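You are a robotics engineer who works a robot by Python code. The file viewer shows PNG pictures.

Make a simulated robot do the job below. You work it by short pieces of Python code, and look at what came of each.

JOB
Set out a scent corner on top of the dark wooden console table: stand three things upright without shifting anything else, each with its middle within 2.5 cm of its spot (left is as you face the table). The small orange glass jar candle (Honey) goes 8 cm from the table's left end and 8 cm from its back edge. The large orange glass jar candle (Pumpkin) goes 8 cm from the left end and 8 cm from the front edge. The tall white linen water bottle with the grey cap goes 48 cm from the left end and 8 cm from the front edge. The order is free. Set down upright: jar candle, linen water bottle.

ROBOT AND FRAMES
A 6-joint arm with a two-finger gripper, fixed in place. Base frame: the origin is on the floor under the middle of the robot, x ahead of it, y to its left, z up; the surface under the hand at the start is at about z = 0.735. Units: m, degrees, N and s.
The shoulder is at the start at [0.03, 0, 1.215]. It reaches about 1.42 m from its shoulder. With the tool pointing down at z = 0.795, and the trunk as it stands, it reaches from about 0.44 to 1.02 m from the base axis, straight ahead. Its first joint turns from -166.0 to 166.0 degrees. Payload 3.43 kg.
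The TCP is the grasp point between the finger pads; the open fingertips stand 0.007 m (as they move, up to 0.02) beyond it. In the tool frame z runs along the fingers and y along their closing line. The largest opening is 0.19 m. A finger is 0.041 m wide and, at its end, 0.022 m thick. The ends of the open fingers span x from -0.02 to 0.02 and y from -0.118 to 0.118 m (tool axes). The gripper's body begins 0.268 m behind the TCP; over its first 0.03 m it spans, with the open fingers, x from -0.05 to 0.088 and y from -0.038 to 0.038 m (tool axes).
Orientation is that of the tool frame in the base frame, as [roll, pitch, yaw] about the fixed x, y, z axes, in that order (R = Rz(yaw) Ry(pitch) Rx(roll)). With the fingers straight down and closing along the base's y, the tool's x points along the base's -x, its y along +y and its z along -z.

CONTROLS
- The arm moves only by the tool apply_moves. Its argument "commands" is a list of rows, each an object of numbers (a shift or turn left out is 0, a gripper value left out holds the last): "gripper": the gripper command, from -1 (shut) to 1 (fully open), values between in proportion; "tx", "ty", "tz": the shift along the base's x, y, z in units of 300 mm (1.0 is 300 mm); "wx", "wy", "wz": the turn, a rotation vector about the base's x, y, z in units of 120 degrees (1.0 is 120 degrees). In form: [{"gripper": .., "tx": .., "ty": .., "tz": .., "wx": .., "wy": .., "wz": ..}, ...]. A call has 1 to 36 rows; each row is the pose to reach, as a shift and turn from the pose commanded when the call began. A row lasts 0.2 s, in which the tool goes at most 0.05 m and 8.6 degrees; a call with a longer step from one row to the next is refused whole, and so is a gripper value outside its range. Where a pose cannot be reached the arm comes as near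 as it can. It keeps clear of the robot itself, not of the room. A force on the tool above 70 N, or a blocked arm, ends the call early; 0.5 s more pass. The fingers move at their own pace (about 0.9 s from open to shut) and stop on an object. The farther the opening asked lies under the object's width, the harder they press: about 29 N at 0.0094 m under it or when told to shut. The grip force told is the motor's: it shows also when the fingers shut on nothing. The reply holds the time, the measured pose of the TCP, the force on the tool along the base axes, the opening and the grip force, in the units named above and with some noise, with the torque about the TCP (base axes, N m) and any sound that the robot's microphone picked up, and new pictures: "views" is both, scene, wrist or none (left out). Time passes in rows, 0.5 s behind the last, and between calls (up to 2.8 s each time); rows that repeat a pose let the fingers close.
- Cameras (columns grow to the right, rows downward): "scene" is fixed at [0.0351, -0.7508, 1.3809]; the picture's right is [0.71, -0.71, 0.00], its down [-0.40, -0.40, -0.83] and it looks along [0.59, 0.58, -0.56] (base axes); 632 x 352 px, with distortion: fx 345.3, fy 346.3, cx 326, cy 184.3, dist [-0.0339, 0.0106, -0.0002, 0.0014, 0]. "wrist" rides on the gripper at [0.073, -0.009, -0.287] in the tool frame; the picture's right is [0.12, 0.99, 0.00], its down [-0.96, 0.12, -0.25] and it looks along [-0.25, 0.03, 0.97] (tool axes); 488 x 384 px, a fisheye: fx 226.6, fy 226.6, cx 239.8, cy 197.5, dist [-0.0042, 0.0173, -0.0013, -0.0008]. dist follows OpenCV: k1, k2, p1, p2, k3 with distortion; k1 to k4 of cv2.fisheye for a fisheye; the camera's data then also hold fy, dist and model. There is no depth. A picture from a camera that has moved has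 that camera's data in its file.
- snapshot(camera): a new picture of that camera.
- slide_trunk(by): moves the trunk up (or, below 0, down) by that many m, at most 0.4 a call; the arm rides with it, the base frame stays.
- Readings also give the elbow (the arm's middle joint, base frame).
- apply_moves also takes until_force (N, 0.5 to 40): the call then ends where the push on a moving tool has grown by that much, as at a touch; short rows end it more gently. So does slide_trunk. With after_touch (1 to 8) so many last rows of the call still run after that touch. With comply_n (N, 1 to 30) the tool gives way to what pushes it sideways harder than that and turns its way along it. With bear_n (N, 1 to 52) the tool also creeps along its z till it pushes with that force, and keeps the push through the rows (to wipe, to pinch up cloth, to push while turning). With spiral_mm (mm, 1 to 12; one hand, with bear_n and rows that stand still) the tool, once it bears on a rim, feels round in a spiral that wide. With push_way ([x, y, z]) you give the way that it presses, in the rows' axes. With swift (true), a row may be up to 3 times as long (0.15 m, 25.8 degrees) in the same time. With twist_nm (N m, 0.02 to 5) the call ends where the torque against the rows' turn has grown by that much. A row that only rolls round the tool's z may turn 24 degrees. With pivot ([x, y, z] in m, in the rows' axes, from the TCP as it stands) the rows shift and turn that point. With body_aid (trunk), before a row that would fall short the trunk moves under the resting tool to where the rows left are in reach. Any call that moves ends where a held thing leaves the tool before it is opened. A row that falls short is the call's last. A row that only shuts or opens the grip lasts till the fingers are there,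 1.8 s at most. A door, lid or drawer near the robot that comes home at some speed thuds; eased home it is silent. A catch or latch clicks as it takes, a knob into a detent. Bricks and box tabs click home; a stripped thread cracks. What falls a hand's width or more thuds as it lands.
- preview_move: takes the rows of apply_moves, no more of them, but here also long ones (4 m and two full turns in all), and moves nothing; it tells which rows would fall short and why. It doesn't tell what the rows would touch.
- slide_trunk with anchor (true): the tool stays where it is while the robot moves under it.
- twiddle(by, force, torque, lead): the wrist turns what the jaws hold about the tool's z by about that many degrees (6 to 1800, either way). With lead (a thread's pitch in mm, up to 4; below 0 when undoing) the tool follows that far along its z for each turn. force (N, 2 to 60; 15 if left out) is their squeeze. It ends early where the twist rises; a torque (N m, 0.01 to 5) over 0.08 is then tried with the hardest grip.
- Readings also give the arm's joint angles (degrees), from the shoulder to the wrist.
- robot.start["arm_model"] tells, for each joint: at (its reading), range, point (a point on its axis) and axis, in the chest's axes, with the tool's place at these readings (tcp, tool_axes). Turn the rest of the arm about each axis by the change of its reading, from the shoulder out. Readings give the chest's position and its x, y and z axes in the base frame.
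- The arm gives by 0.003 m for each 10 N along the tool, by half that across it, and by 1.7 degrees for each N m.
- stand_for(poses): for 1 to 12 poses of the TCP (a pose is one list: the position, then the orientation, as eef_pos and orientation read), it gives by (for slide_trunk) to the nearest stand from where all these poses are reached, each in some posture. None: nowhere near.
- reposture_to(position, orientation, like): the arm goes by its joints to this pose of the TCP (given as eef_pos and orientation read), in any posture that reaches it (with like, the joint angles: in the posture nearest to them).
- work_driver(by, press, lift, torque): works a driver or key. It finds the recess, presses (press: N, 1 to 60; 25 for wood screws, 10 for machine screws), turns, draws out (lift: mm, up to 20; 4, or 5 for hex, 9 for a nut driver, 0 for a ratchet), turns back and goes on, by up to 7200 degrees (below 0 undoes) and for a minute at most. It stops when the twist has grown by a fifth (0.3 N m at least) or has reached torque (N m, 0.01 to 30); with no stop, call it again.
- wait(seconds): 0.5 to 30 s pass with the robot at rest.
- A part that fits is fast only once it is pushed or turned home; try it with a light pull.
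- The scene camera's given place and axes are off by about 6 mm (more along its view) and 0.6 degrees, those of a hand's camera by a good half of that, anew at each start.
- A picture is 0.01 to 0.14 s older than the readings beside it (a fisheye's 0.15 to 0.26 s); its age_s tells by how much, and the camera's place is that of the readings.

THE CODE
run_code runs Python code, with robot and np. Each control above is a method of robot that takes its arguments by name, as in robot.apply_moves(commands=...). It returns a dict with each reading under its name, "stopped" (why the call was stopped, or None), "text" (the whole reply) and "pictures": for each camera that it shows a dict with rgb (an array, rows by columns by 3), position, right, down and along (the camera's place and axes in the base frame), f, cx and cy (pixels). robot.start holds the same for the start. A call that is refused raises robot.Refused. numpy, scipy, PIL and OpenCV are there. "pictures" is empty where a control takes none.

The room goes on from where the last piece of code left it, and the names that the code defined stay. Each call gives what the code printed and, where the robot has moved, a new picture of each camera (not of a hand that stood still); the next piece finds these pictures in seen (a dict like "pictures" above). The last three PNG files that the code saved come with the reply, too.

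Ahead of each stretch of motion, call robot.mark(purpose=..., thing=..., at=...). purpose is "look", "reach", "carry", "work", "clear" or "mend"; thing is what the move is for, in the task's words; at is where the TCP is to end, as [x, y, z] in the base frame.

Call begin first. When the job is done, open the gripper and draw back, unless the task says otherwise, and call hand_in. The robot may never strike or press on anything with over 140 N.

Request:
begin()

```text
The code runs in /workdir/runs/start0.
time: 0.0
eef_pos: [0.8343, 0.0172, 1.0595]
orientation: [-179.9, -0.1, -179.9]
ft_force: [-0.1, -0.8, 0.5]
ft_torque: [0.01, 0.0, 0.0]
gripper_width: 0.19
gripper_force: 0.1
joint angles: [-1.2, 39.6, 0.0, 76.6, 0.0, 63.9, 1.2]
elbow: [0.4265, 0.0111, 1.6284]
trunk travel left (down, up): [-0.192, 0.248]
chest position: [0.0008, -0.0007, 1.2133]
chest axes: [[1.0, -0.0002, -0.001], [0.0002, 1.0, 0.0], [0.001, 0.0, 1.0]]
at 0 s; pictures: scene, wrist
```

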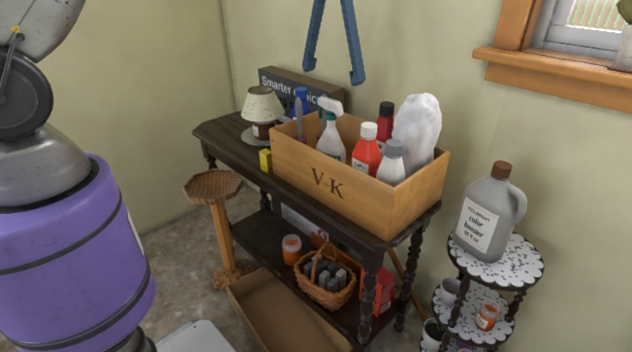

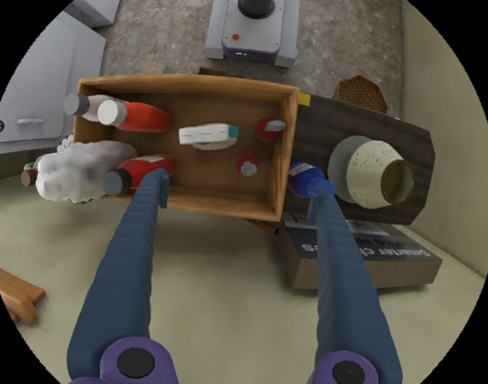

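```python
from PIL import Image
import cv2, json
s=robot.start
for k,v in s.items():
    if k!='pictures': print(k, v)
for c,p in s['pictures'].items():
    print(c,{k:(v if k!='rgb' else v.shape) for k,v in p.items()})
def up(p,name,k=3,box=None):
    a=p['rgb'] if isinstance(p,dict) else p
    im=Image.fromarray(np.asarray(a,dtype=np.uint8))
    if box: im=im.crop(box)
    im=im.resize((int(im.width*k),int(im.height*k)),Image.LANCZOS); im.save(name)
S0=s['pictures']['scene'];W0=s['pictures']['wrist']
up(S0,'s.png',3);up(W0,'w.png',3)
```

```text
stopped None
text time: 0.0
eef_pos: [0.8343, 0.0172, 1.0595]
orientation: [-179.9, -0.1, -179.9]
ft_force: [-0.1, -0.8, 0.5]
ft_torque: [0.01, 0.0, 0.0]
gripper_width: 0.19
gripper_force: 0.1
joint angles: [-1.2, 39.6, 0.0, 76.6, 0.0, 63.9, 1.2]
elbow: [0.4265, 0.0111, 1.6284]
trunk travel left (down, up): [-0.192, 0.248]
chest position: [0.0008, -0.0007, 1.2133]
chest axes: [[1.0, -0.0002, -0.001], [0.0002, 1.0, 0.0], [0.001, 0.0, 1.0]]
time 0.0
eef_pos [0.8343, 0.0172, 1.0595]
orientation [-179.9, -0.1, -179.9]
ft_force [-0.1, -0.8, 0.5]
ft_torque [0.01, 0.0, 0.0]
gripper_width 0.19
gripper_force 0.1
joint angles [-1.2, 39.6, 0.0, 76.6, 0.0, 63.9, 1.2]
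elbow [0.4265, 0.0111, 1.6284]
trunk travel left (down, up) [-0.192, 0.248]
chest position [0.0008, -0.0007, 1.2133]
chest axes [[1.0, -0.0002, -0.001], [0.0002, 1.0, 0.0], [0.001, 0.0, 1.0]]
arm_model {'at': [-1.24, 39.57, 0.0, 76.58, 0.0, 63.85, 1.24], 'range': [[-164.0, 164.0], [-84.0, 118.0], [0.0, 0.0], [2.0, 147.0], [-164.0, 164.0], [-115.0, 115.0], [-172.0, 172.0]], 'point': [[0.0289, 0.0, -0.1765], [0.0288, 0.0, 0.0015], [0.1375, 0.0023, 0.1335], [0.426, 0.0085, 0.4127], [0.5694, 0.0116, 0.3926], [0.8319, 0.0173, 0.264], [0.832, 0.0173, 0.194]], 'axis': [[0.001, 0.0, -1.0], [-0.0216, 0.9998, 0.0], [0.0, 0.0, 0.0], [-0.0216, 0.9998, 0.0], [0.8979, 0.0194, -0.4398], [-0.0216, 0.9998, 0.0], [0.001, 0.0, -1.0]], 'slides': [False, False, False, False, False, False, False], 'tcp': [0.8323, 0.0173, -0.151], 'tool_axes': [[-1.0, 0.0, -0.001], [0.0, 1.0, 0.0], [0.001, 0.0, -1.0]]}
scene {'position': array([ 0.0351, -0.7508,  1.3809]), 'right': array([ 0.706 , -0.7082,  0.    ]), 'down': array([-0.397 , -0.3957, -0.8281]), 'along': array([ 0.5865,  0.5846, -0.5605]), 'f': 345.3, 'cx': 326.0, 'cy': 184.3, 'fy': 346.3, 'dist': array([-0.0339,  0.0106, -0.0002,  0.0014,  0.    ]), 'model': 'radial', 'age_s': 0.103, 'rgb': (352, 632, 3)}
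wrist {'position': array([0.7635, 0.0066, 1.3455]), 'right': array([-1.181e-01,  9.930e-01, -4.000e-04]), 'down': array([0.9625, 0.1146, 0.246 ]), 'along': array([ 0.2443,  0.0286, -0.9692]), 'f': 226.6, 'cx': 239.8, 'cy': 197.5, 'fy': 226.6, 'dist': array([-0.0042,  0.0173, -0.0013, -0.0008]), 'model': 'fisheye', 'age_s': 0.257, 'rgb': (384, 488, 3)}
at 0 s; pictures: s.png, w.png
```

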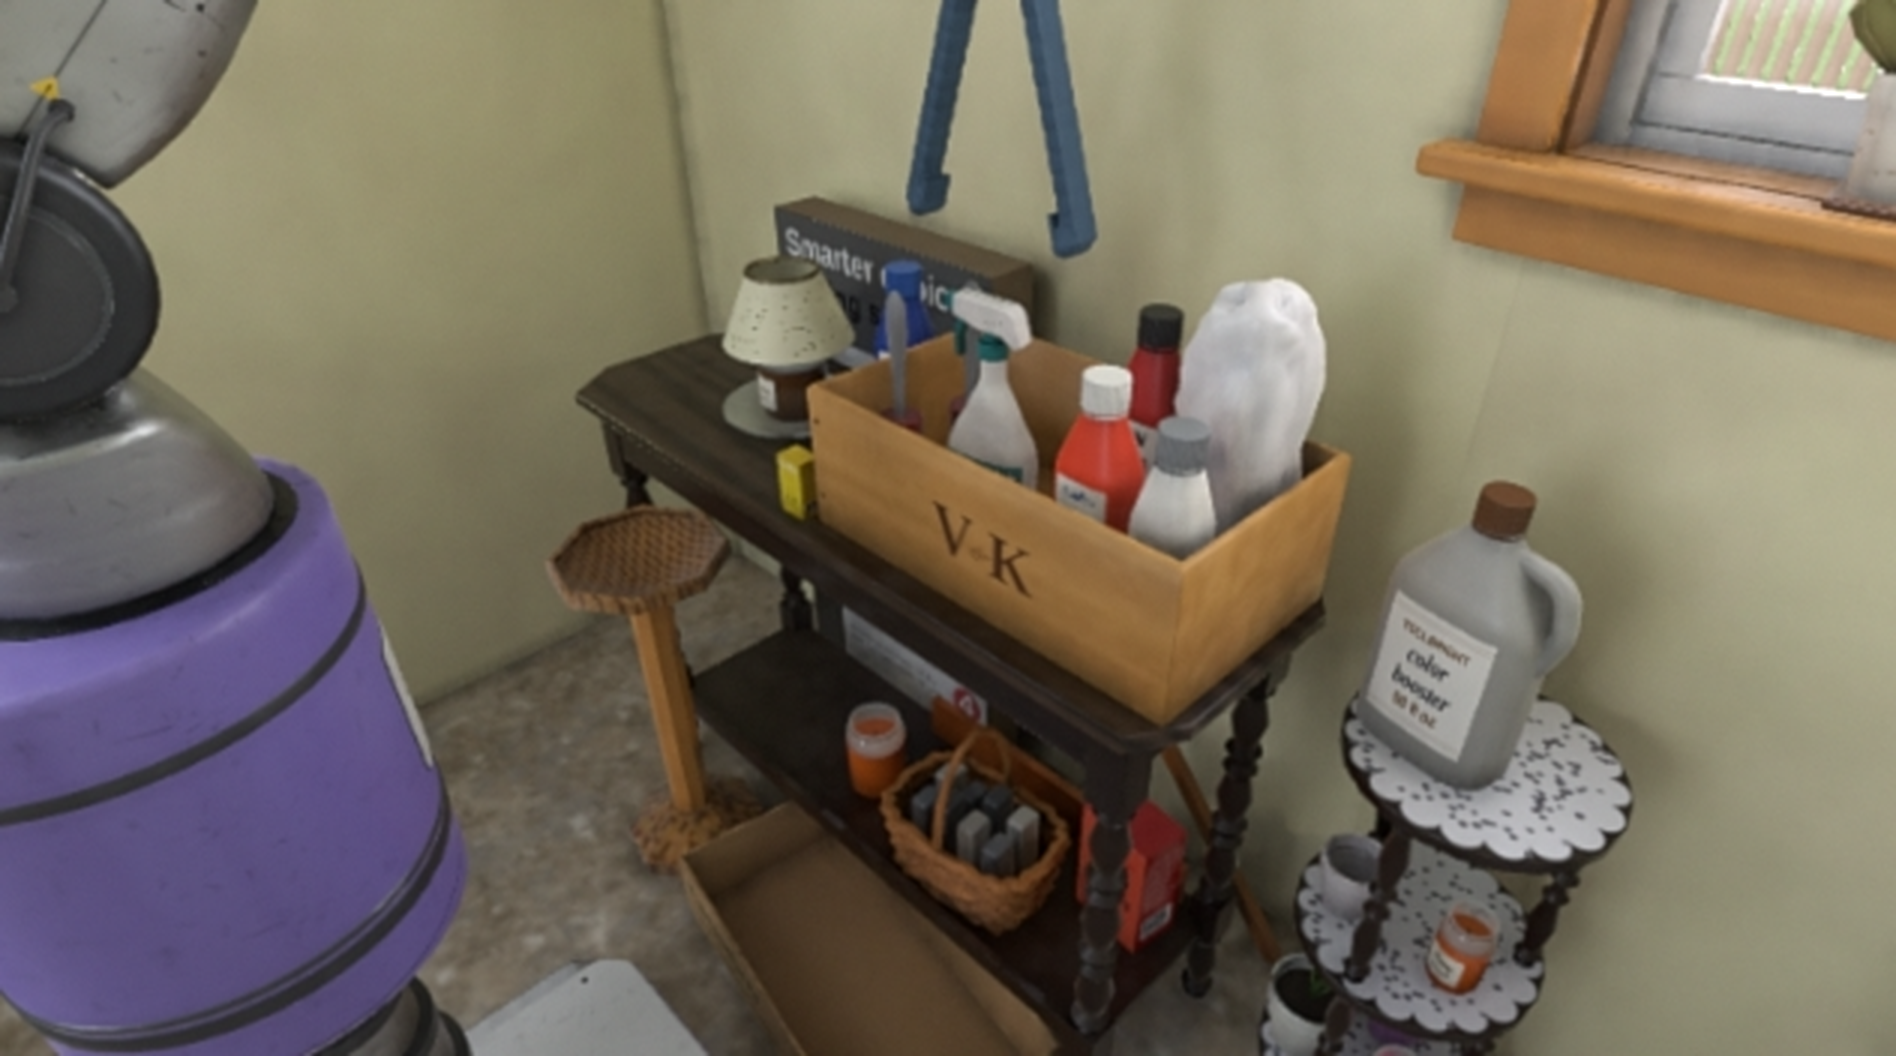

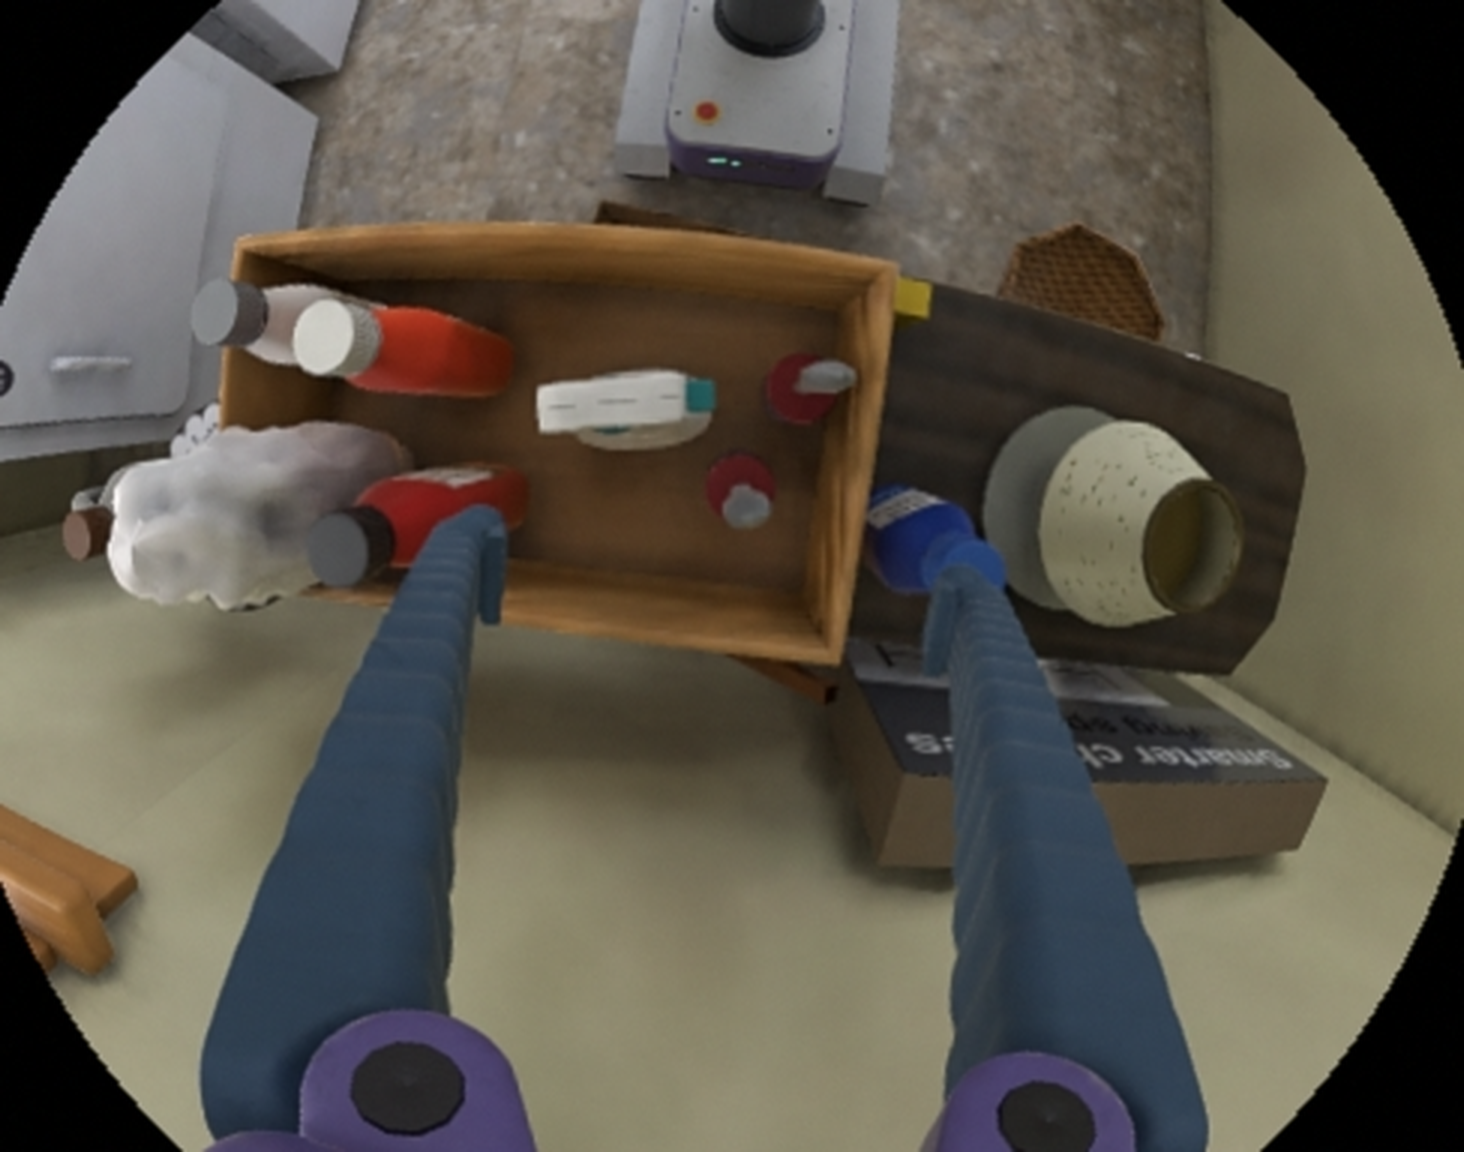

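```python
from scipy.spatial.transform import Rotation as Rot
from scipy.optimize import least_squares
np.set_printoptions(precision=4,suppress=True)
def Kof(p): return np.array([[p['f'],0,p['cx']],[0,p.get('fy',p['f']),p['cy']],[0,0,1.]])
def Rof(p): return np.array([p['right'],p['down'],p['along']]).T
def ray(p,u,v):
    pt=np.array([[[u,v]]],float)
    if p['model']=='fisheye': q=cv2.fisheye.undistortPoints(pt,Kof(p),np.array(p['dist'],float))
    else: q=cv2.undistortPoints(pt,Kof(p),np.array(p['dist'],float))
    d=Rof(p)@np.array([q[0,0,0],q[0,0,1],1]); return np.array(p['position'],float),d/np.linalg.norm(d)
def proj(p,X):
    X=np.atleast_2d(np.array(X,float)); c=(X-p['position'])@Rof(p)
    if p['model']=='fisheye':
        r=np.hypot(c[:,0],c[:,1]); th=np.arctan2(r,c[:,2]); k=p['dist']
        td=th*(1+k[0]*th**2+k[1]*th**4+k[2]*th**6+k[3]*th**8)
        return np.c_[p['f']*td*c[:,0]/np.maximum(r,1e-9)+p['cx'],p['fy']*td*c[:,1]/np.maximum(r,1e-9)+p['cy']]
    q,_=cv2.projectPoints(c.reshape(-1,1,3),np.zeros(3),np.zeros(3),Kof(p),np.array(p['dist'],float))
    return q.reshape(-1,2)
def onz(p,u,v,z):
    o,d=ray(p,u,v); return o+d*(z-o[2])/d[2]
def tri(*obs):
    A=np.zeros((3,3));b=np.zeros(3);rs=[]
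    for p,u,v in obs:
        o,d=ray(p,u,v);M=np.eye(3)-np.outer(d,d);A+=M;b+=M@o;rs.append((o,M))
    X=np.linalg.solve(A,b); return X,[round(float(np.linalg.norm(M@(X-o))),4) for o,M in rs]
def snap(cam,n=8):
    ps=[robot.snapshot(camera=cam)['pictures'][cam] for i in range(n)]
    p=dict(ps[-1]); p['rgb']=np.mean([q['rgb'].astype(float) for q in ps],0)
    for k in ['position','right','down','along']: p[k]=np.mean([q[k] for q in ps],0)
    return p
def zoom(p,name,box,k=8,gam=1.0,pts=None,lines=None,step=10):
    a=np.clip(np.asarray(p['rgb'],float)/255,0,1)**gam*255
    x0,y0,x1,y1=box
    im=cv2.resize(a[y0:y1,x0:x1].astype(np.float32),None,fx=k,fy=k,interpolation=cv2.INTER_CUBIC)
    im=np.ascontiguousarray(np.clip(im,0,255).astype(np.uint8))
    f=lambda u,v:(int(round((u-x0+.5)*k-.5)),int(round((v-y0+.5)*k-.5)))
    for u in range((x0+step-1)//step*step,x1,step):
        x=f(u,0)[0]; cv2.line(im,(x,0),(x,8),(255,255,0),1); cv2.putText(im,str(u),(x-12,20),0,.4,(255,255,0),1)
    for v in range((y0+step-1)//step*step,y1,step):
        y=f(0,v)[1]; cv2.line(im,(0,y),(8,y),(255,255,0),1); cv2.putText(im,str(v),(10,y+4),0,.4,(255,255,0),1)
    for u in range((x0+step-1)//step*step,x1,step):
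        for v in range((y0+step-1)//step*step,y1,step): cv2.circle(im,f(u,v),1,(0,255,255),-1)
    if pts is not None:
        for q in proj(p,pts): cv2.drawMarker(im,f(*q),(0,255,0),cv2.MARKER_CROSS,10,1)
    if lines is not None:
        for L in lines:
            q=np.array([f(*w) for w in proj(p,L)],np.int32); cv2.polylines(im,[q],False,(0,255,0),1,cv2.LINE_AA)
    Image.fromarray(im).save(name)
S1=snap('scene');W1=snap('wrist')
print(robot.snapshot(camera='scene')['text'])
zoom(S1,'a.png',(180,55,340,190),9,0.65)
zoom(S1,'b.png',(320,80,480,265),7,0.65)
zoom(W1,'c.png',(270,65,450,245),7,0.65)
```

```text
taken
at 0 s; pictures: a.png, b.png, c.png
```

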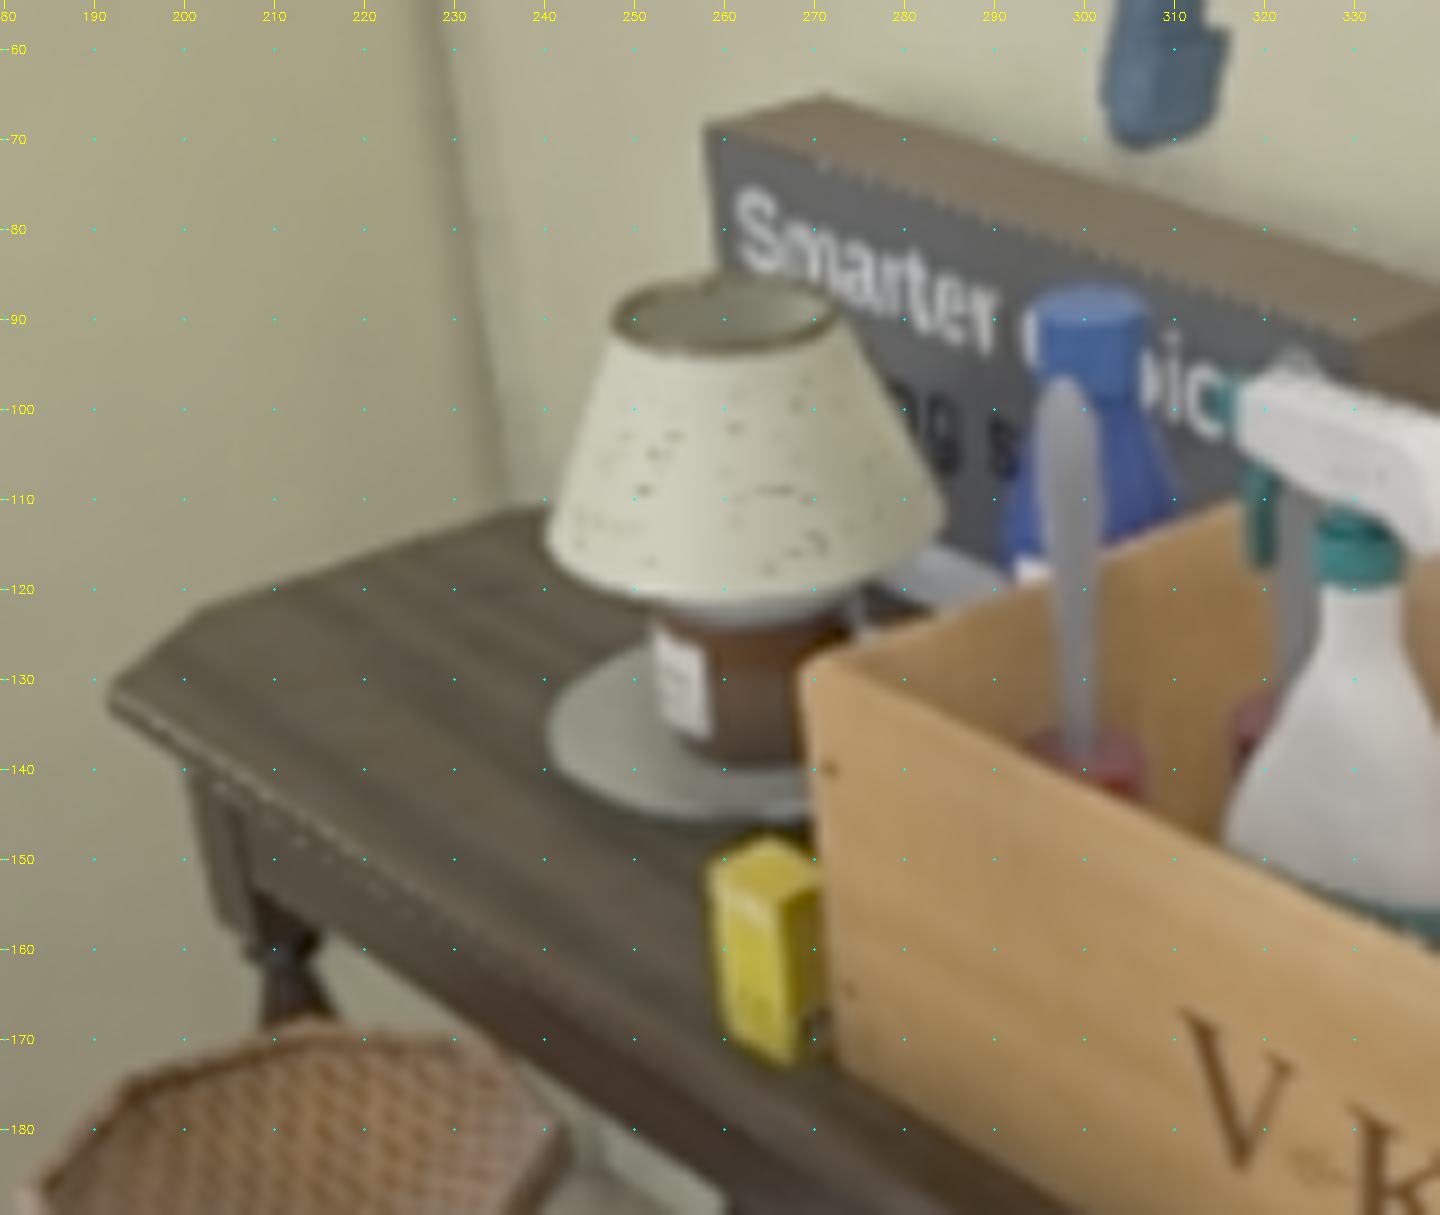

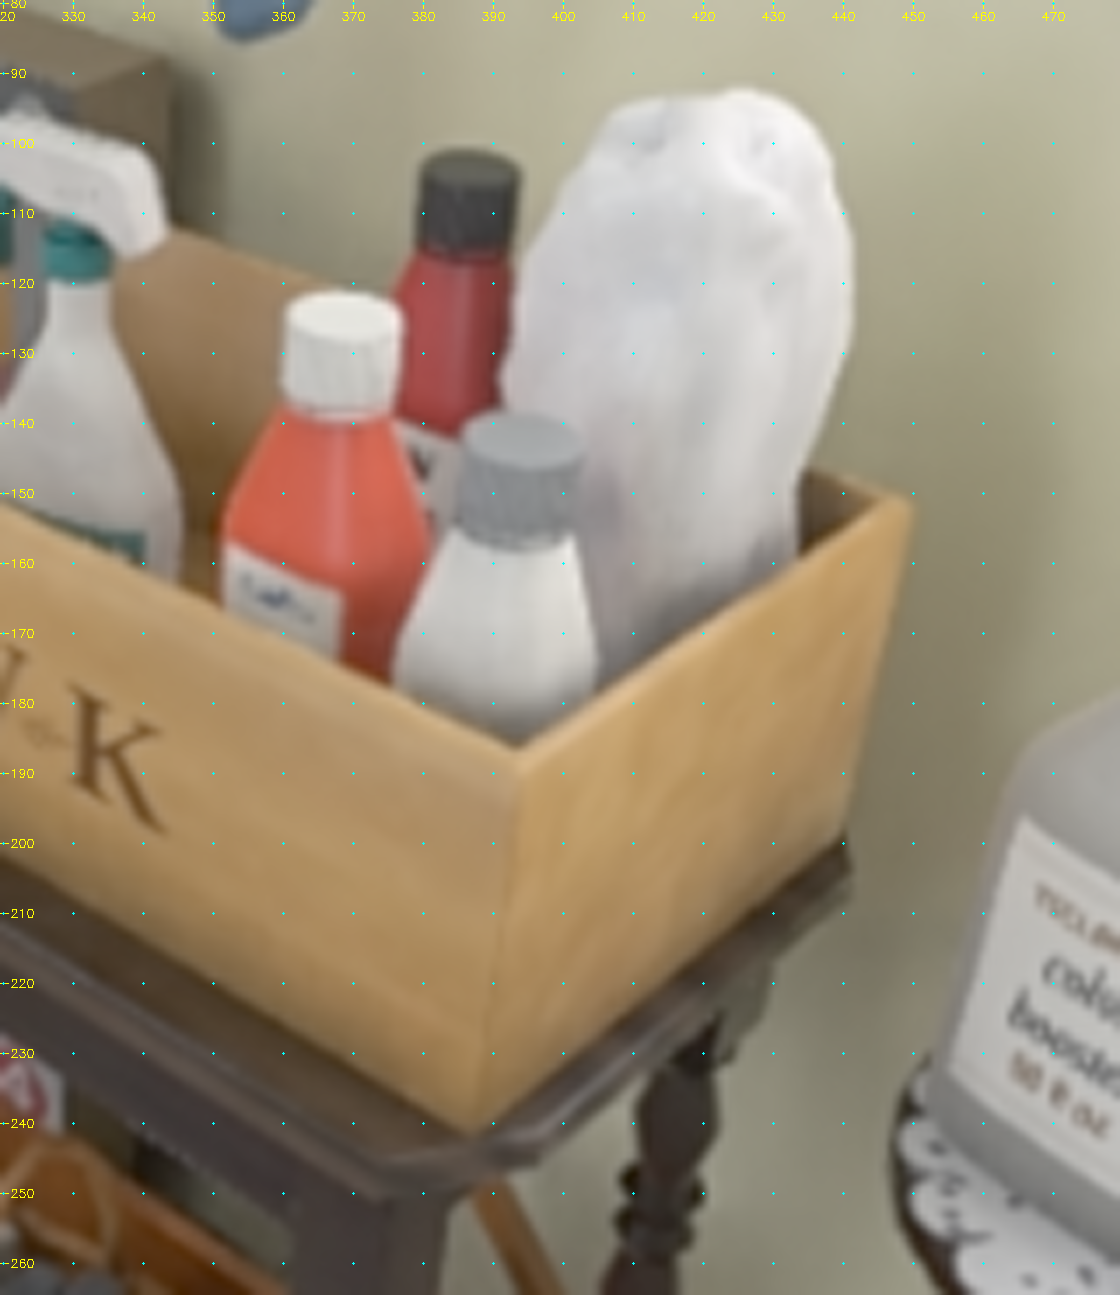

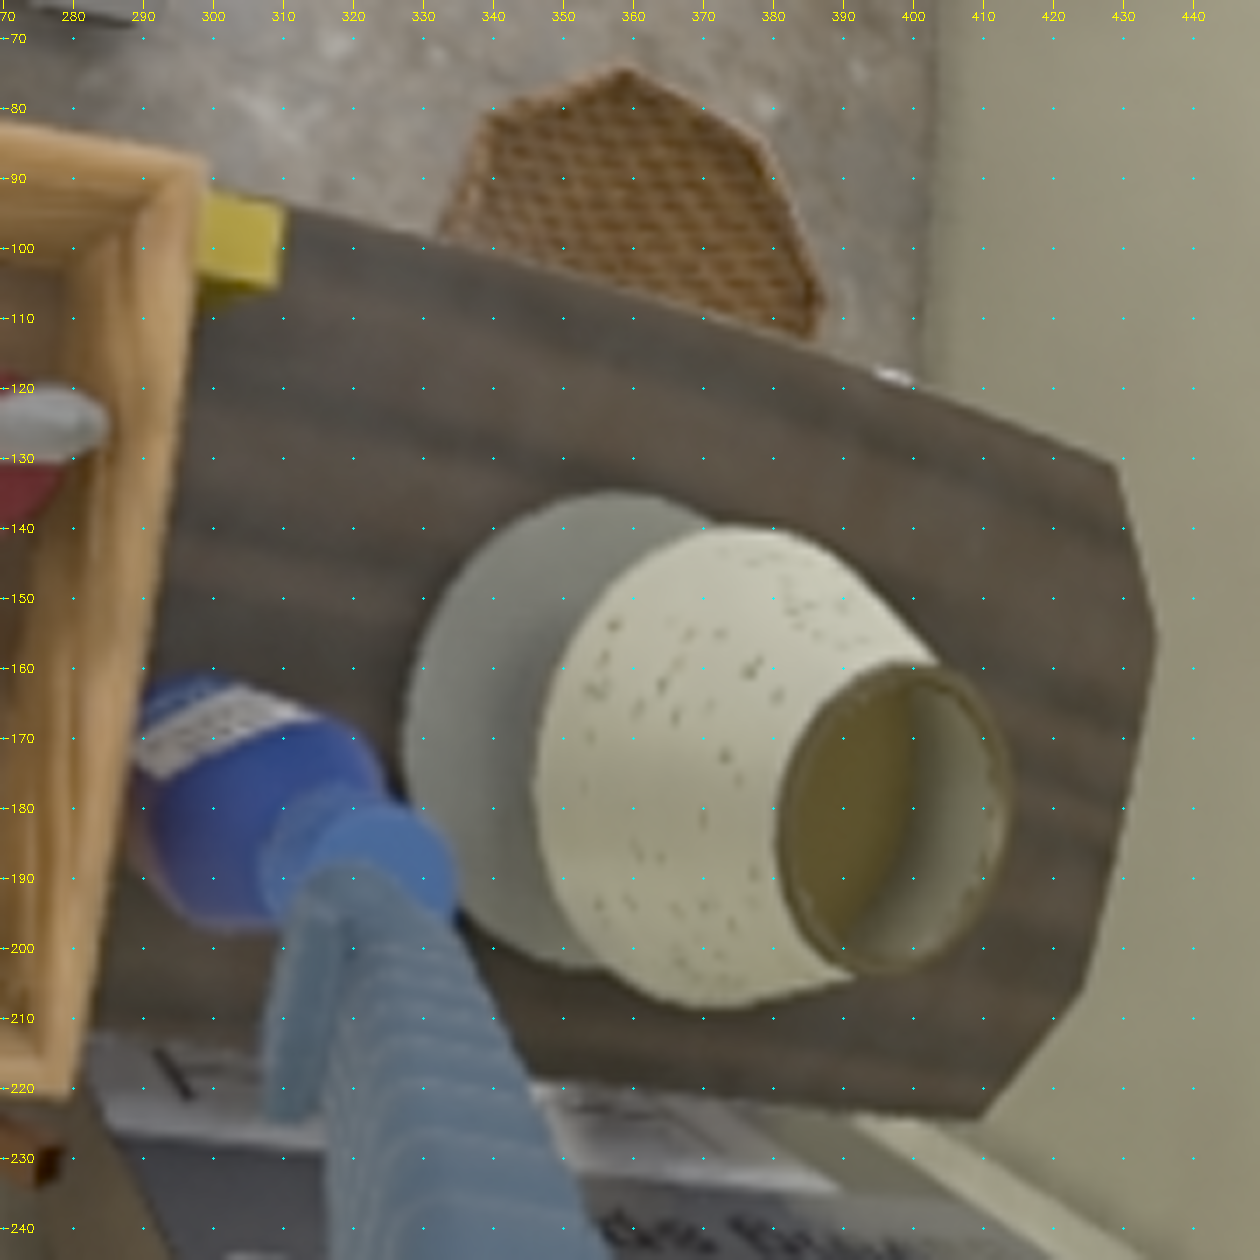

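```python
zoom(W1,'a.png',(10,60,190,225),7,0.65)
zoom(S1,'b.png',(200,190,400,352),7,0.55)
zoom(S1,'c.png',(400,150,560,352),6,0.65)
```

```text
at 0 s; pictures: a.png, b.png, c.png
```

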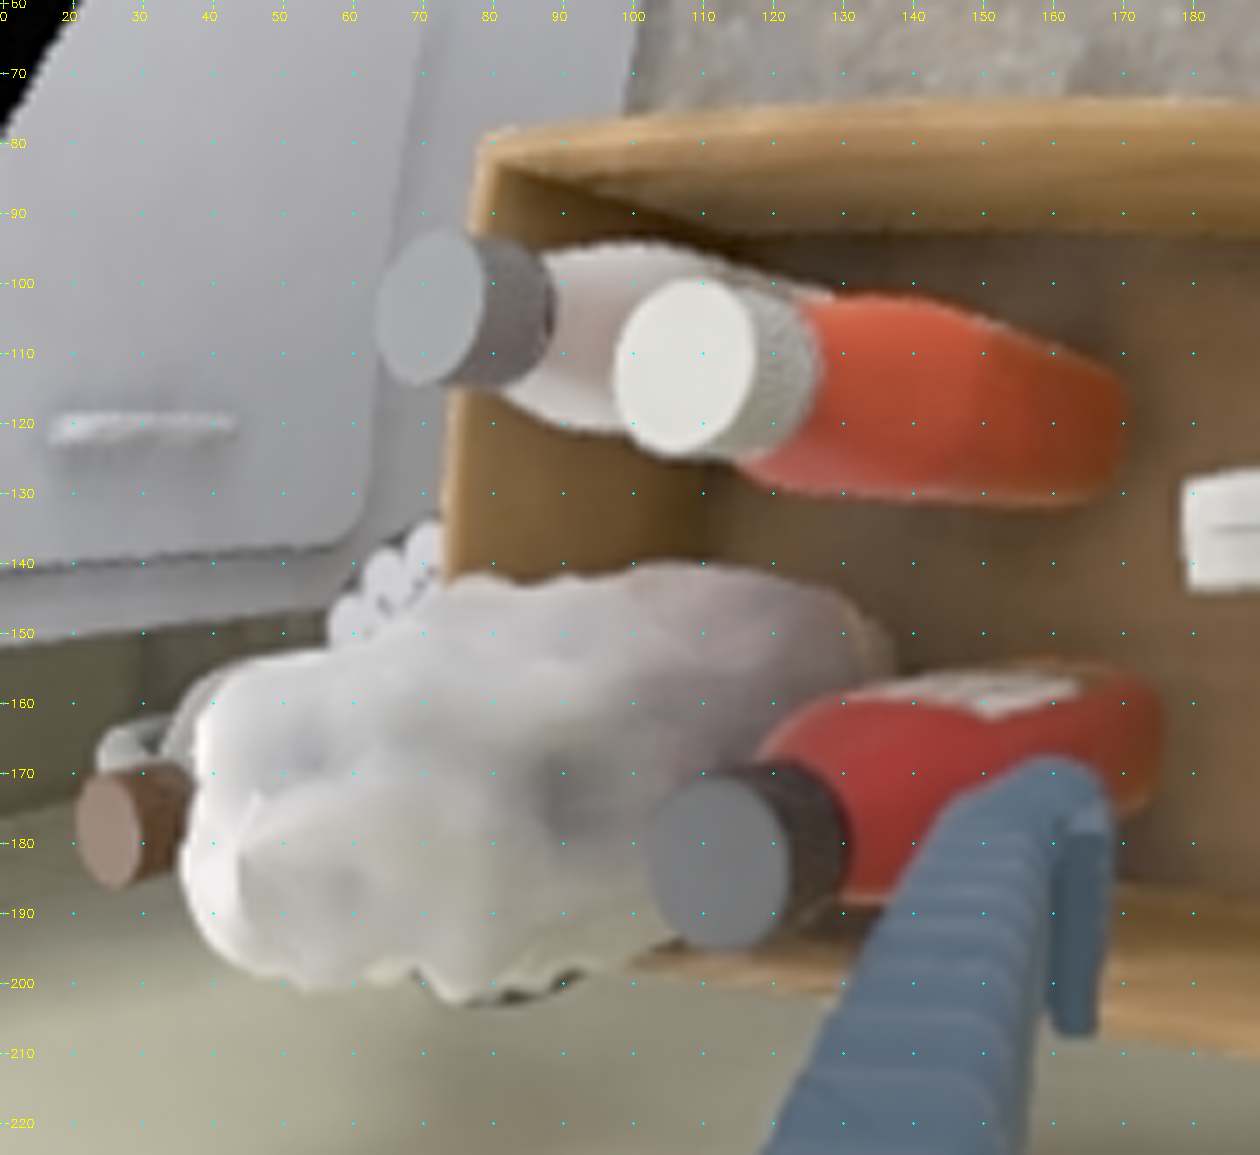

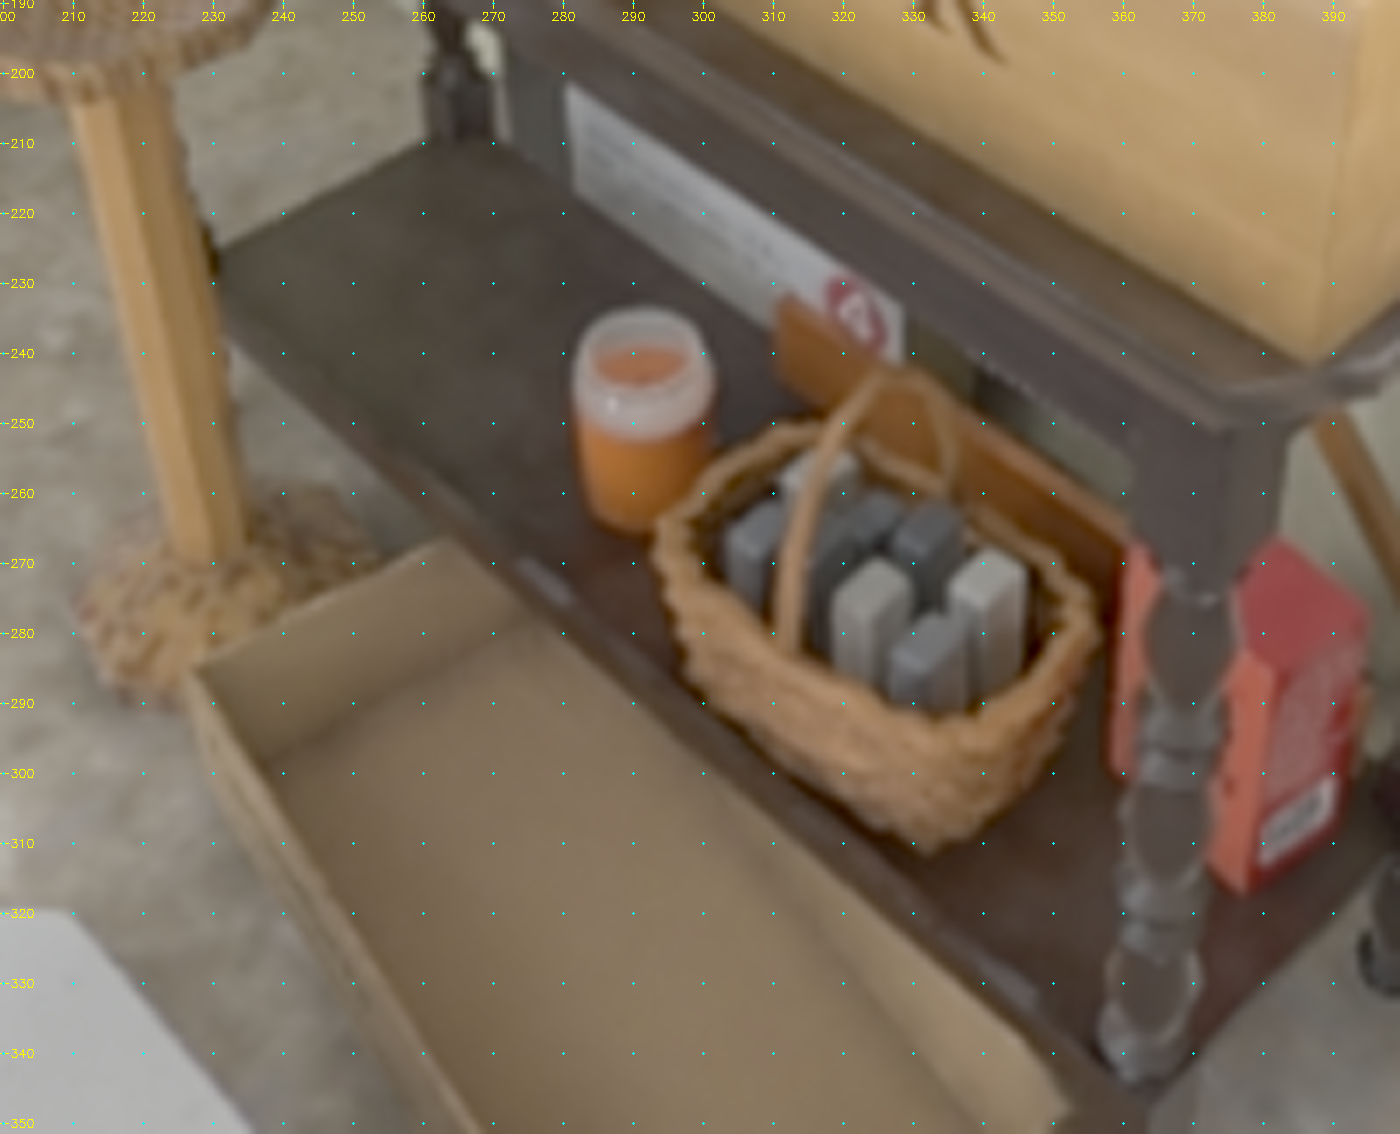

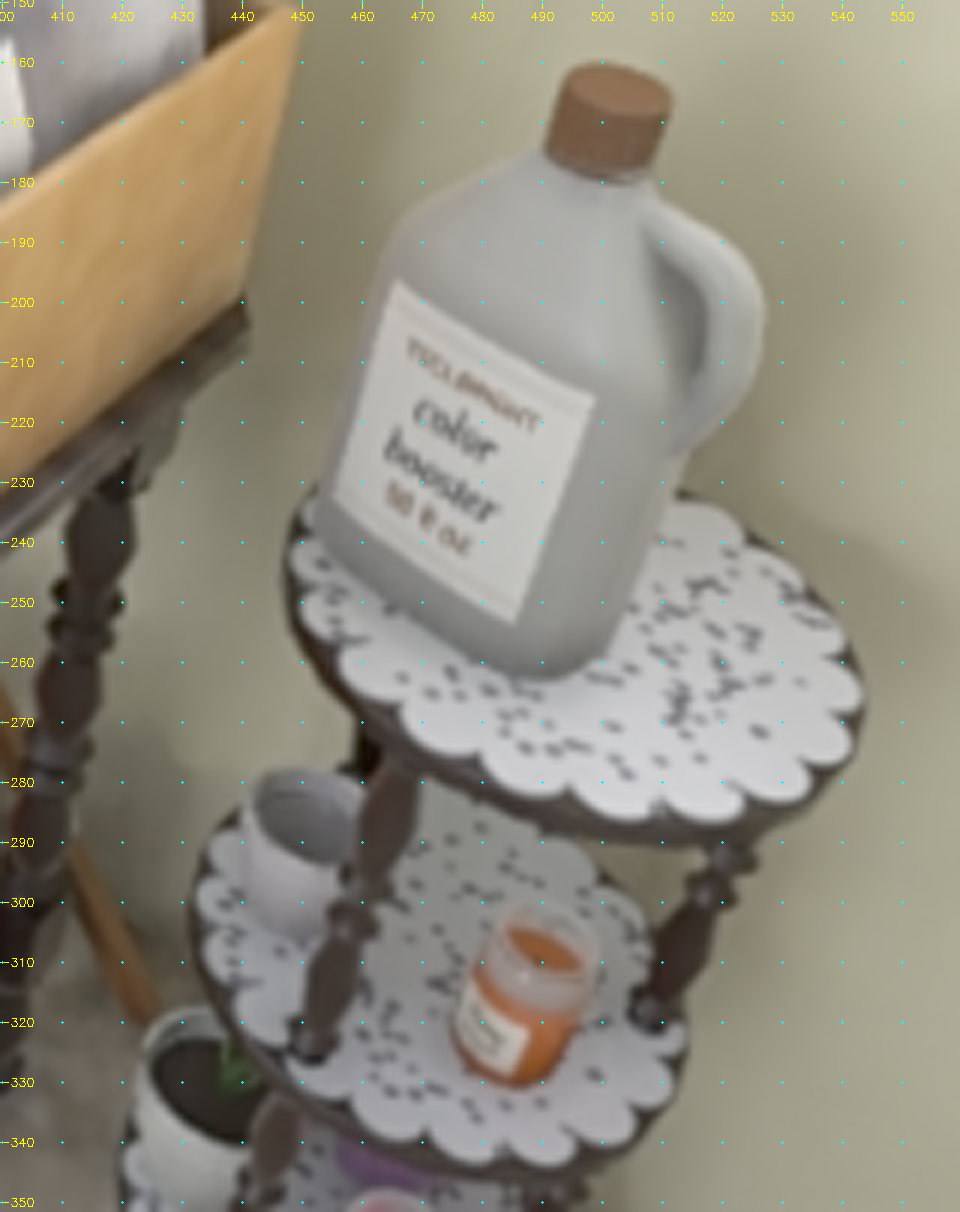

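```python
C={'tabFL1':((191.7,131.3),(428.8,131.0)),'tabFL2':((201.7,122.3),(435,155.5)),'tabBL1':((235.5,111.4),(424.5,205.5)),
'crFL':((268.3,128.3),(299,87.2)),'crFR':((393.8,189.5),(78.5,79.0)),'crBL':((319.5,109.5),(279.7,221.3)),
'grey':((394.3,142.8),(71.2,103.3)),'white':((368.7,125),(107.3,112)),'black':((386.8,104),(112.3,182.7)),'brown':((502.7,164.8),(25.3,177.7)),
'blue':((300.8,88.4),(324.5,190.5)),'lamp':((260.2,89.4),(397.3,181.3)),'yel':((264.8,151.2),(304,98.7)),
'signL':((257.7,68.3),(442,260)),'signR':((330.5,92.5),(300.7,258)),'signLb':((271.5,65),(433,283)),'signRb':((343.5,88),(293,288))}
for k,(a,b) in C.items(): print(k,*tri((S1,*a),(W1,*b)))
for q in [(428.8,131),(435,155.5),(424.5,205.5),(409.7,224.3),(350,219),(290,212.6),(312,93.7),(332,98.3),(390,116)]: print(q,onz(W1,*q,.735),onz(W1,*q,.725))
for q in [(191.7,131.3),(201.7,122.3),(235.5,111.4),(373,246),(396,242),(441,201),(386.5,241.5),(273,172.5),(440,198.5)]: print(q,onz(S1,*q,.735),onz(S1,*q,.725))
```

```text
tabFL1 [0.6019 0.659  0.7195] [0.0001, 0.0001]
tabFL2 [0.6802 0.7121 0.7209] [0.0006, 0.0006]
tabBL1 [0.8699 0.7186 0.7166] [0.0022, 0.0022]
crFL [0.6357 0.1113 0.9005] [0.0021, 0.0021]
crFR [ 0.6362 -0.385   0.9034] [0.0014, 0.0014]
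crBL [0.9065 0.1251 0.8871] [0.0196, 0.0196]
grey [ 0.7063 -0.326   0.9824] [0.0017, 0.0017]
white [ 0.7269 -0.2266  0.9922] [0.0021, 0.0021]
black [ 0.8457 -0.1966  1.0114] [0.0024, 0.0024]
brown [ 0.8786 -0.5415  0.9371] [0.0016, 0.0016]
blue [0.8263 0.1639 0.9756] [0.0005, 0.0005]
lamp [0.7887 0.3607 0.9335] [0.002, 0.002]
yel [0.6358 0.1487 0.802 ] [0.0006, 0.0006]
signL [0.9972 0.6719 0.9129] [0.0019, 0.0019]
signR [0.9886 0.1702 0.9194] [0.0033, 0.0033]
signLb [1.0836 0.6781 0.9116] [0.0003, 0.0003]
signRb [1.0696 0.1724 0.9187] [0.0054, 0.0054]
(428.8, 131) [0.606  0.6427 0.735 ] [0.6034 0.6531 0.725 ]
(435, 155.5) [0.6824 0.6954 0.735 ] [0.6811 0.7067 0.725 ]
(424.5, 205.5) [0.8678 0.6952 0.735 ] [0.8695 0.7065 0.725 ]
(409.7, 224.3) [0.9439 0.6423 0.735 ] [0.9468 0.6527 0.725 ]
(350, 219) [0.9454 0.3734 0.735 ] [0.9484 0.3795 0.725 ]
(290, 212.6) [0.9449 0.1735 0.735 ] [0.9478 0.1762 0.725 ]
(312, 93.7) [0.6014 0.187  0.735 ] [0.5988 0.19   0.725 ]
(332, 98.3) [0.6014 0.2477 0.735 ] [0.5988 0.2517 0.725 ]
(390, 116) [0.6039 0.4556 0.735 ] [0.6013 0.463  0.725 ]
(191.7, 131.3) [0.5886 0.6263 0.735 ] [0.5972 0.6476 0.725 ]
(201.7, 122.3) [0.6665 0.6821 0.735 ] [0.6763 0.7043 0.725 ]
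(235.5, 111.4) [0.847  0.6817 0.735 ] [0.8595 0.7039 0.725 ]
(373, 246) [ 0.5931 -0.37    0.735 ] [ 0.6017 -0.3641  0.725 ]
(396, 242) [ 0.6485 -0.4044  0.735 ] [ 0.658 -0.399  0.725]
(441, 201) [ 0.8987 -0.3969  0.735 ] [ 0.9121 -0.3914  0.725 ]
(386.5, 241.5) [ 0.6321 -0.3851  0.735 ] [ 0.6413 -0.3794  0.725 ]
(273, 172.5) [0.6316 0.1071 0.735 ] [0.6408 0.1204 0.725 ]
(440, 198.5) [ 0.9083 -0.388   0.735 ] [ 0.9218 -0.3824  0.725 ]
at 0 s; pictures: none, as the robot has not moved
```

```python
def onx(p,u,v,x):
    o,d=ray(p,u,v); return o+d*(x-o[0])/d[0]
print('leg FR top',[onx(S1,372,255,x) for x in (.62,.63,.64)])
print('leg FR mid',[onx(S1,369.5,280,x) for x in (.62,.63,.64,.65)])
print('leg FR bot',[onx(S1,362.5,339,x) for x in (.62,.63,.64,.65)])
print('apron bottom',[onx(S1,*q,.625) for q in [(361,254.5),(281,201),(215,157)]])
for z in (.18,.2,.22,.24,.26):
    print(z,[onz(S1,*q,z)[:2] for q in [(232,233),(275,269),(347,331),(231,225),(261,210),(270,209.5),(310,236),(368,341),(398,311)]])
    print('   candle',onz(S1,292,259,z), 'basket',onz(S1,331,311,z),onz(S1,294,265,z+.1),onz(S1,316,250,z+.1),onz(S1,356,279,z+.1),onz(S1,335,294,z+.1))
print('wicker')
for z in (.55,.6,.65,.7):
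    print(z,[onz(W1,*q,z)[:2] for q in [(332,98),(338.5,81),(359,74),(378,84),(387,107)]],'\n    ',[onz(S1,*q,z)[:2] for q in [(182,187),(193,174),(213,168),(233,170),(243,181),(235,194),(213,201),(190,199)]])
def circ(P):
    P=np.array(P)[:,:2];A=np.c_[2*P,np.ones(len(P))];s=np.linalg.lstsq(A,(P**2).sum(1),rcond=None)[0];r=np.sqrt(s[2]+s[0]**2+s[1]**2);return s[:2],round(r,4),round(np.std(np.linalg.norm(P-s[:2],axis=1)),4)
top=[(447,243),(449,252),(458,264),(470,274),(486,282),(503,286.5),(520,287),(533,282),(541,275),(544,265),(540,254),(532,244),(518,233),(451,233)]
mid=[(432,298),(433.5,308),(439,319),(460,337),(475,343),(490,344.5),(503,340),(511,332),(514,322),(507,303),(496,291),(436,289)]
for z in (.64,.66,.68,.7,.72): print('top',z,circ([onz(S1,*q,z) for q in top]),onz(S1,489,263,z),onz(S1,453,241,z))
for z in (.36,.38,.4,.42,.44,.46): print('mid',z,circ([onz(S1,*q,z) for q in mid]),'legs',onz(S1,451.3,324.5,z)[:2],onz(S1,507.5,319.5,z)[:2],'candle',onz(S1,483.7,324,z)[:2],'cup',onz(S1,449,299,z)[:2])
zoom(S1,'a.png',(465,290,510,340),22,0.8,step=5)
zoom(S1,'b.png',(270,225,315,275),22,0.8,step=5)
```

```text
leg FR top [array([ 0.62  , -0.3515,  0.6688]), array([ 0.63  , -0.3447,  0.6566]), array([ 0.64  , -0.3379,  0.6444])]
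leg FR mid [array([ 0.62  , -0.3521,  0.5639]), array([ 0.63  , -0.3452,  0.5499]), array([ 0.64  , -0.3384,  0.536 ]), array([ 0.65  , -0.3316,  0.522 ])]
leg FR bot [array([ 0.62  , -0.3493,  0.2508]), array([ 0.63  , -0.3424,  0.2315]), array([ 0.64  , -0.3355,  0.2122]), array([ 0.65  , -0.3287,  0.1929])]
apron bottom [array([ 0.625 , -0.3091,  0.6366]), array([0.625 , 0.0659, 0.6355]), array([0.625 , 0.5274, 0.632 ])]
0.18 [array([0.6332, 0.5298]), array([0.6395, 0.1809]), array([ 0.6403, -0.2606]), array([0.6638, 0.5876]), array([0.8532, 0.5789]), array([0.8917, 0.5467]), array([0.9028, 0.2291]), array([ 0.6649, -0.3439]), array([ 0.8517, -0.3472])]
   candle [0.7349 0.1732 0.18  ] basket [ 0.6609 -0.1551  0.18  ] [0.6602 0.064  0.28  ] [0.7874 0.062  0.28  ] [ 0.7886 -0.1714  0.28  ] [ 0.6748 -0.1622  0.28  ]
0.2 [array([0.6232, 0.5084]), array([0.6295, 0.1654]), array([ 0.6302, -0.2688]), array([0.6533, 0.5653]), array([0.8396, 0.5567]), array([0.8774, 0.5251]), array([0.8883, 0.2128]), array([ 0.6544, -0.3507]), array([ 0.8381, -0.3539])]
   candle [0.7232 0.1578 0.2   ] basket [ 0.6505 -0.165   0.2   ] [0.6488 0.0492 0.3   ] [0.7738 0.0473 0.3   ] [ 0.7749 -0.1819  0.3   ] [ 0.6632 -0.1729  0.3   ]
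0.22 [array([0.6133, 0.4871]), array([0.6194, 0.1499]), array([ 0.6201, -0.277 ]), array([0.6429, 0.543 ]), array([0.8259, 0.5346]), array([0.8632, 0.5035]), array([0.8739, 0.1965]), array([ 0.6439, -0.3574]), array([ 0.8245, -0.3606])]
   candle [0.7116 0.1424 0.22  ] basket [ 0.6401 -0.175   0.22  ] [0.6375 0.0344 0.32  ] [0.7601 0.0325 0.32  ] [ 0.7613 -0.1924  0.32  ] [ 0.6516 -0.1836  0.32  ]
0.24 [array([0.6033, 0.4658]), array([0.6093, 0.1344]), array([ 0.6101, -0.2851]), array([0.6324, 0.5207]), array([0.8123, 0.5124]), array([0.8489, 0.4819]), array([0.8594, 0.1801]), array([ 0.6334, -0.3642]), array([ 0.8109, -0.3673])]
   candle [0.6999 0.127  0.24  ] basket [ 0.6297 -0.1849  0.24  ] [0.6261 0.0196 0.34  ] [0.7464 0.0177 0.34  ] [ 0.7476 -0.203   0.34  ] [ 0.64   -0.1943  0.34  ]
0.26 [array([0.5934, 0.4445]), array([0.5993, 0.1188]), array([ 0.6   , -0.2933]), array([0.6219, 0.4985]), array([0.7987, 0.4903]), array([0.8346, 0.4603]), array([0.845 , 0.1638]), array([ 0.623, -0.371]), array([ 0.7973, -0.3741])]
   candle [0.6883 0.1116 0.26  ] basket [ 0.6192 -0.1948  0.26  ] [0.6148 0.0048 0.36  ] [0.7328 0.003  0.36  ] [ 0.7339 -0.2135  0.36  ] [ 0.6283 -0.205   0.36  ]
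wicker
0.55 [array([0.5511, 0.3207]), array([0.4779, 0.341 ]), array([0.4239, 0.4269]), array([0.4391, 0.5185]), array([0.5226, 0.5718])] 
     [array([0.4553, 0.5373]), array([0.5386, 0.6   ]), array([0.6297, 0.5819]), array([0.6858, 0.5005]), array([0.6668, 0.3906]), array([0.5882, 0.332 ]), array([0.4986, 0.3536]), array([0.4388, 0.4324])]
0.6 [array([0.5645, 0.301 ]), array([0.4959, 0.32  ]), array([0.4453, 0.4005]), array([0.4595, 0.4864]), array([0.5377, 0.5363])] 
     [array([0.43  , 0.4598]), array([0.5083, 0.5187]), array([0.5939, 0.5017]), array([0.6467, 0.4252]), array([0.6287, 0.3219]), array([0.555 , 0.2668]), array([0.4707, 0.2872]), array([0.4146, 0.3612])]
0.65 [array([0.5778, 0.2812]), array([0.5138, 0.299 ]), array([0.4666, 0.374 ]), array([0.4798, 0.4542]), array([0.5529, 0.5008])] 
     [array([0.4047, 0.3823]), array([0.478 , 0.4375]), array([0.5581, 0.4215]), array([0.6075, 0.3499]), array([0.5907, 0.2532]), array([0.5217, 0.2017]), array([0.4428, 0.2207]), array([0.3903, 0.29  ])]
0.7 [array([0.5912, 0.2615]), array([0.5318, 0.278 ]), array([0.488 , 0.3476]), array([0.5002, 0.422 ]), array([0.568 , 0.4653])] 
     [array([0.3794, 0.3048]), array([0.4477, 0.3562]), array([0.5223, 0.3413]), array([0.5684, 0.2746]), array([0.5527, 0.1846]), array([0.4884, 0.1365]), array([0.4149, 0.1542]), array([0.366 , 0.2188])]
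top 0.64 (array([ 0.9129, -0.5849]), np.float64(0.1345), np.float64(0.0011)) [ 0.8559 -0.5953  0.64  ] [ 0.8665 -0.4763  0.64  ]
top 0.66 (array([ 0.8892, -0.5894]), np.float64(0.1309), np.float64(0.0011)) [ 0.8338 -0.5995  0.66  ] [ 0.8441 -0.4837  0.66  ]
top 0.68 (array([ 0.8655, -0.5939]), np.float64(0.1273), np.float64(0.0011)) [ 0.8116 -0.6037  0.68  ] [ 0.8216 -0.4912  0.68  ]
top 0.7 (array([ 0.8418, -0.5984]), np.float64(0.1236), np.float64(0.001)) [ 0.7894 -0.6079  0.7   ] [ 0.7992 -0.4986  0.7   ]
top 0.72 (array([ 0.8181, -0.6028]), np.float64(0.12), np.float64(0.001)) [ 0.7673 -0.6121  0.72  ] [ 0.7768 -0.506   0.72  ]
mid 0.36 (array([ 0.9193, -0.5842]), np.float64(0.1338), np.float64(0.001)) legs [ 0.8104 -0.5643] [ 0.9605 -0.6908] candle [ 0.8877 -0.6406] cup [ 0.8978 -0.5081]
mid 0.38 (array([ 0.902 , -0.5874]), np.float64(0.1312), np.float64(0.0009)) legs [ 0.7952 -0.5679] [ 0.9424 -0.692 ] candle [ 0.871  -0.6428] cup [ 0.8809 -0.5128]
mid 0.4 (array([ 0.8846, -0.5907]), np.float64(0.1286), np.float64(0.0009)) legs [ 0.78   -0.5716] [ 0.9243 -0.6932] candle [ 0.8543 -0.6449] cup [ 0.864  -0.5176]
mid 0.42 (array([ 0.8673, -0.594 ]), np.float64(0.126), np.float64(0.0009)) legs [ 0.7648 -0.5753] [ 0.9062 -0.6944] candle [ 0.8376 -0.6471] cup [ 0.8471 -0.5223]
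mid 0.44 (array([ 0.85  , -0.5972]), np.float64(0.1233), np.float64(0.0009)) legs [ 0.7496 -0.5789] [ 0.888  -0.6955] candle [ 0.8209 -0.6493] cup [ 0.8302 -0.5271]
mid 0.46 (array([ 0.8327, -0.6005]), np.float64(0.1207), np.float64(0.0009)) legs [ 0.7345 -0.5826] [ 0.8699 -0.6967] candle [ 0.8042 -0.6514] cup [ 0.8133 -0.5318]
at 0 s; pictures: a.png, b.png
```

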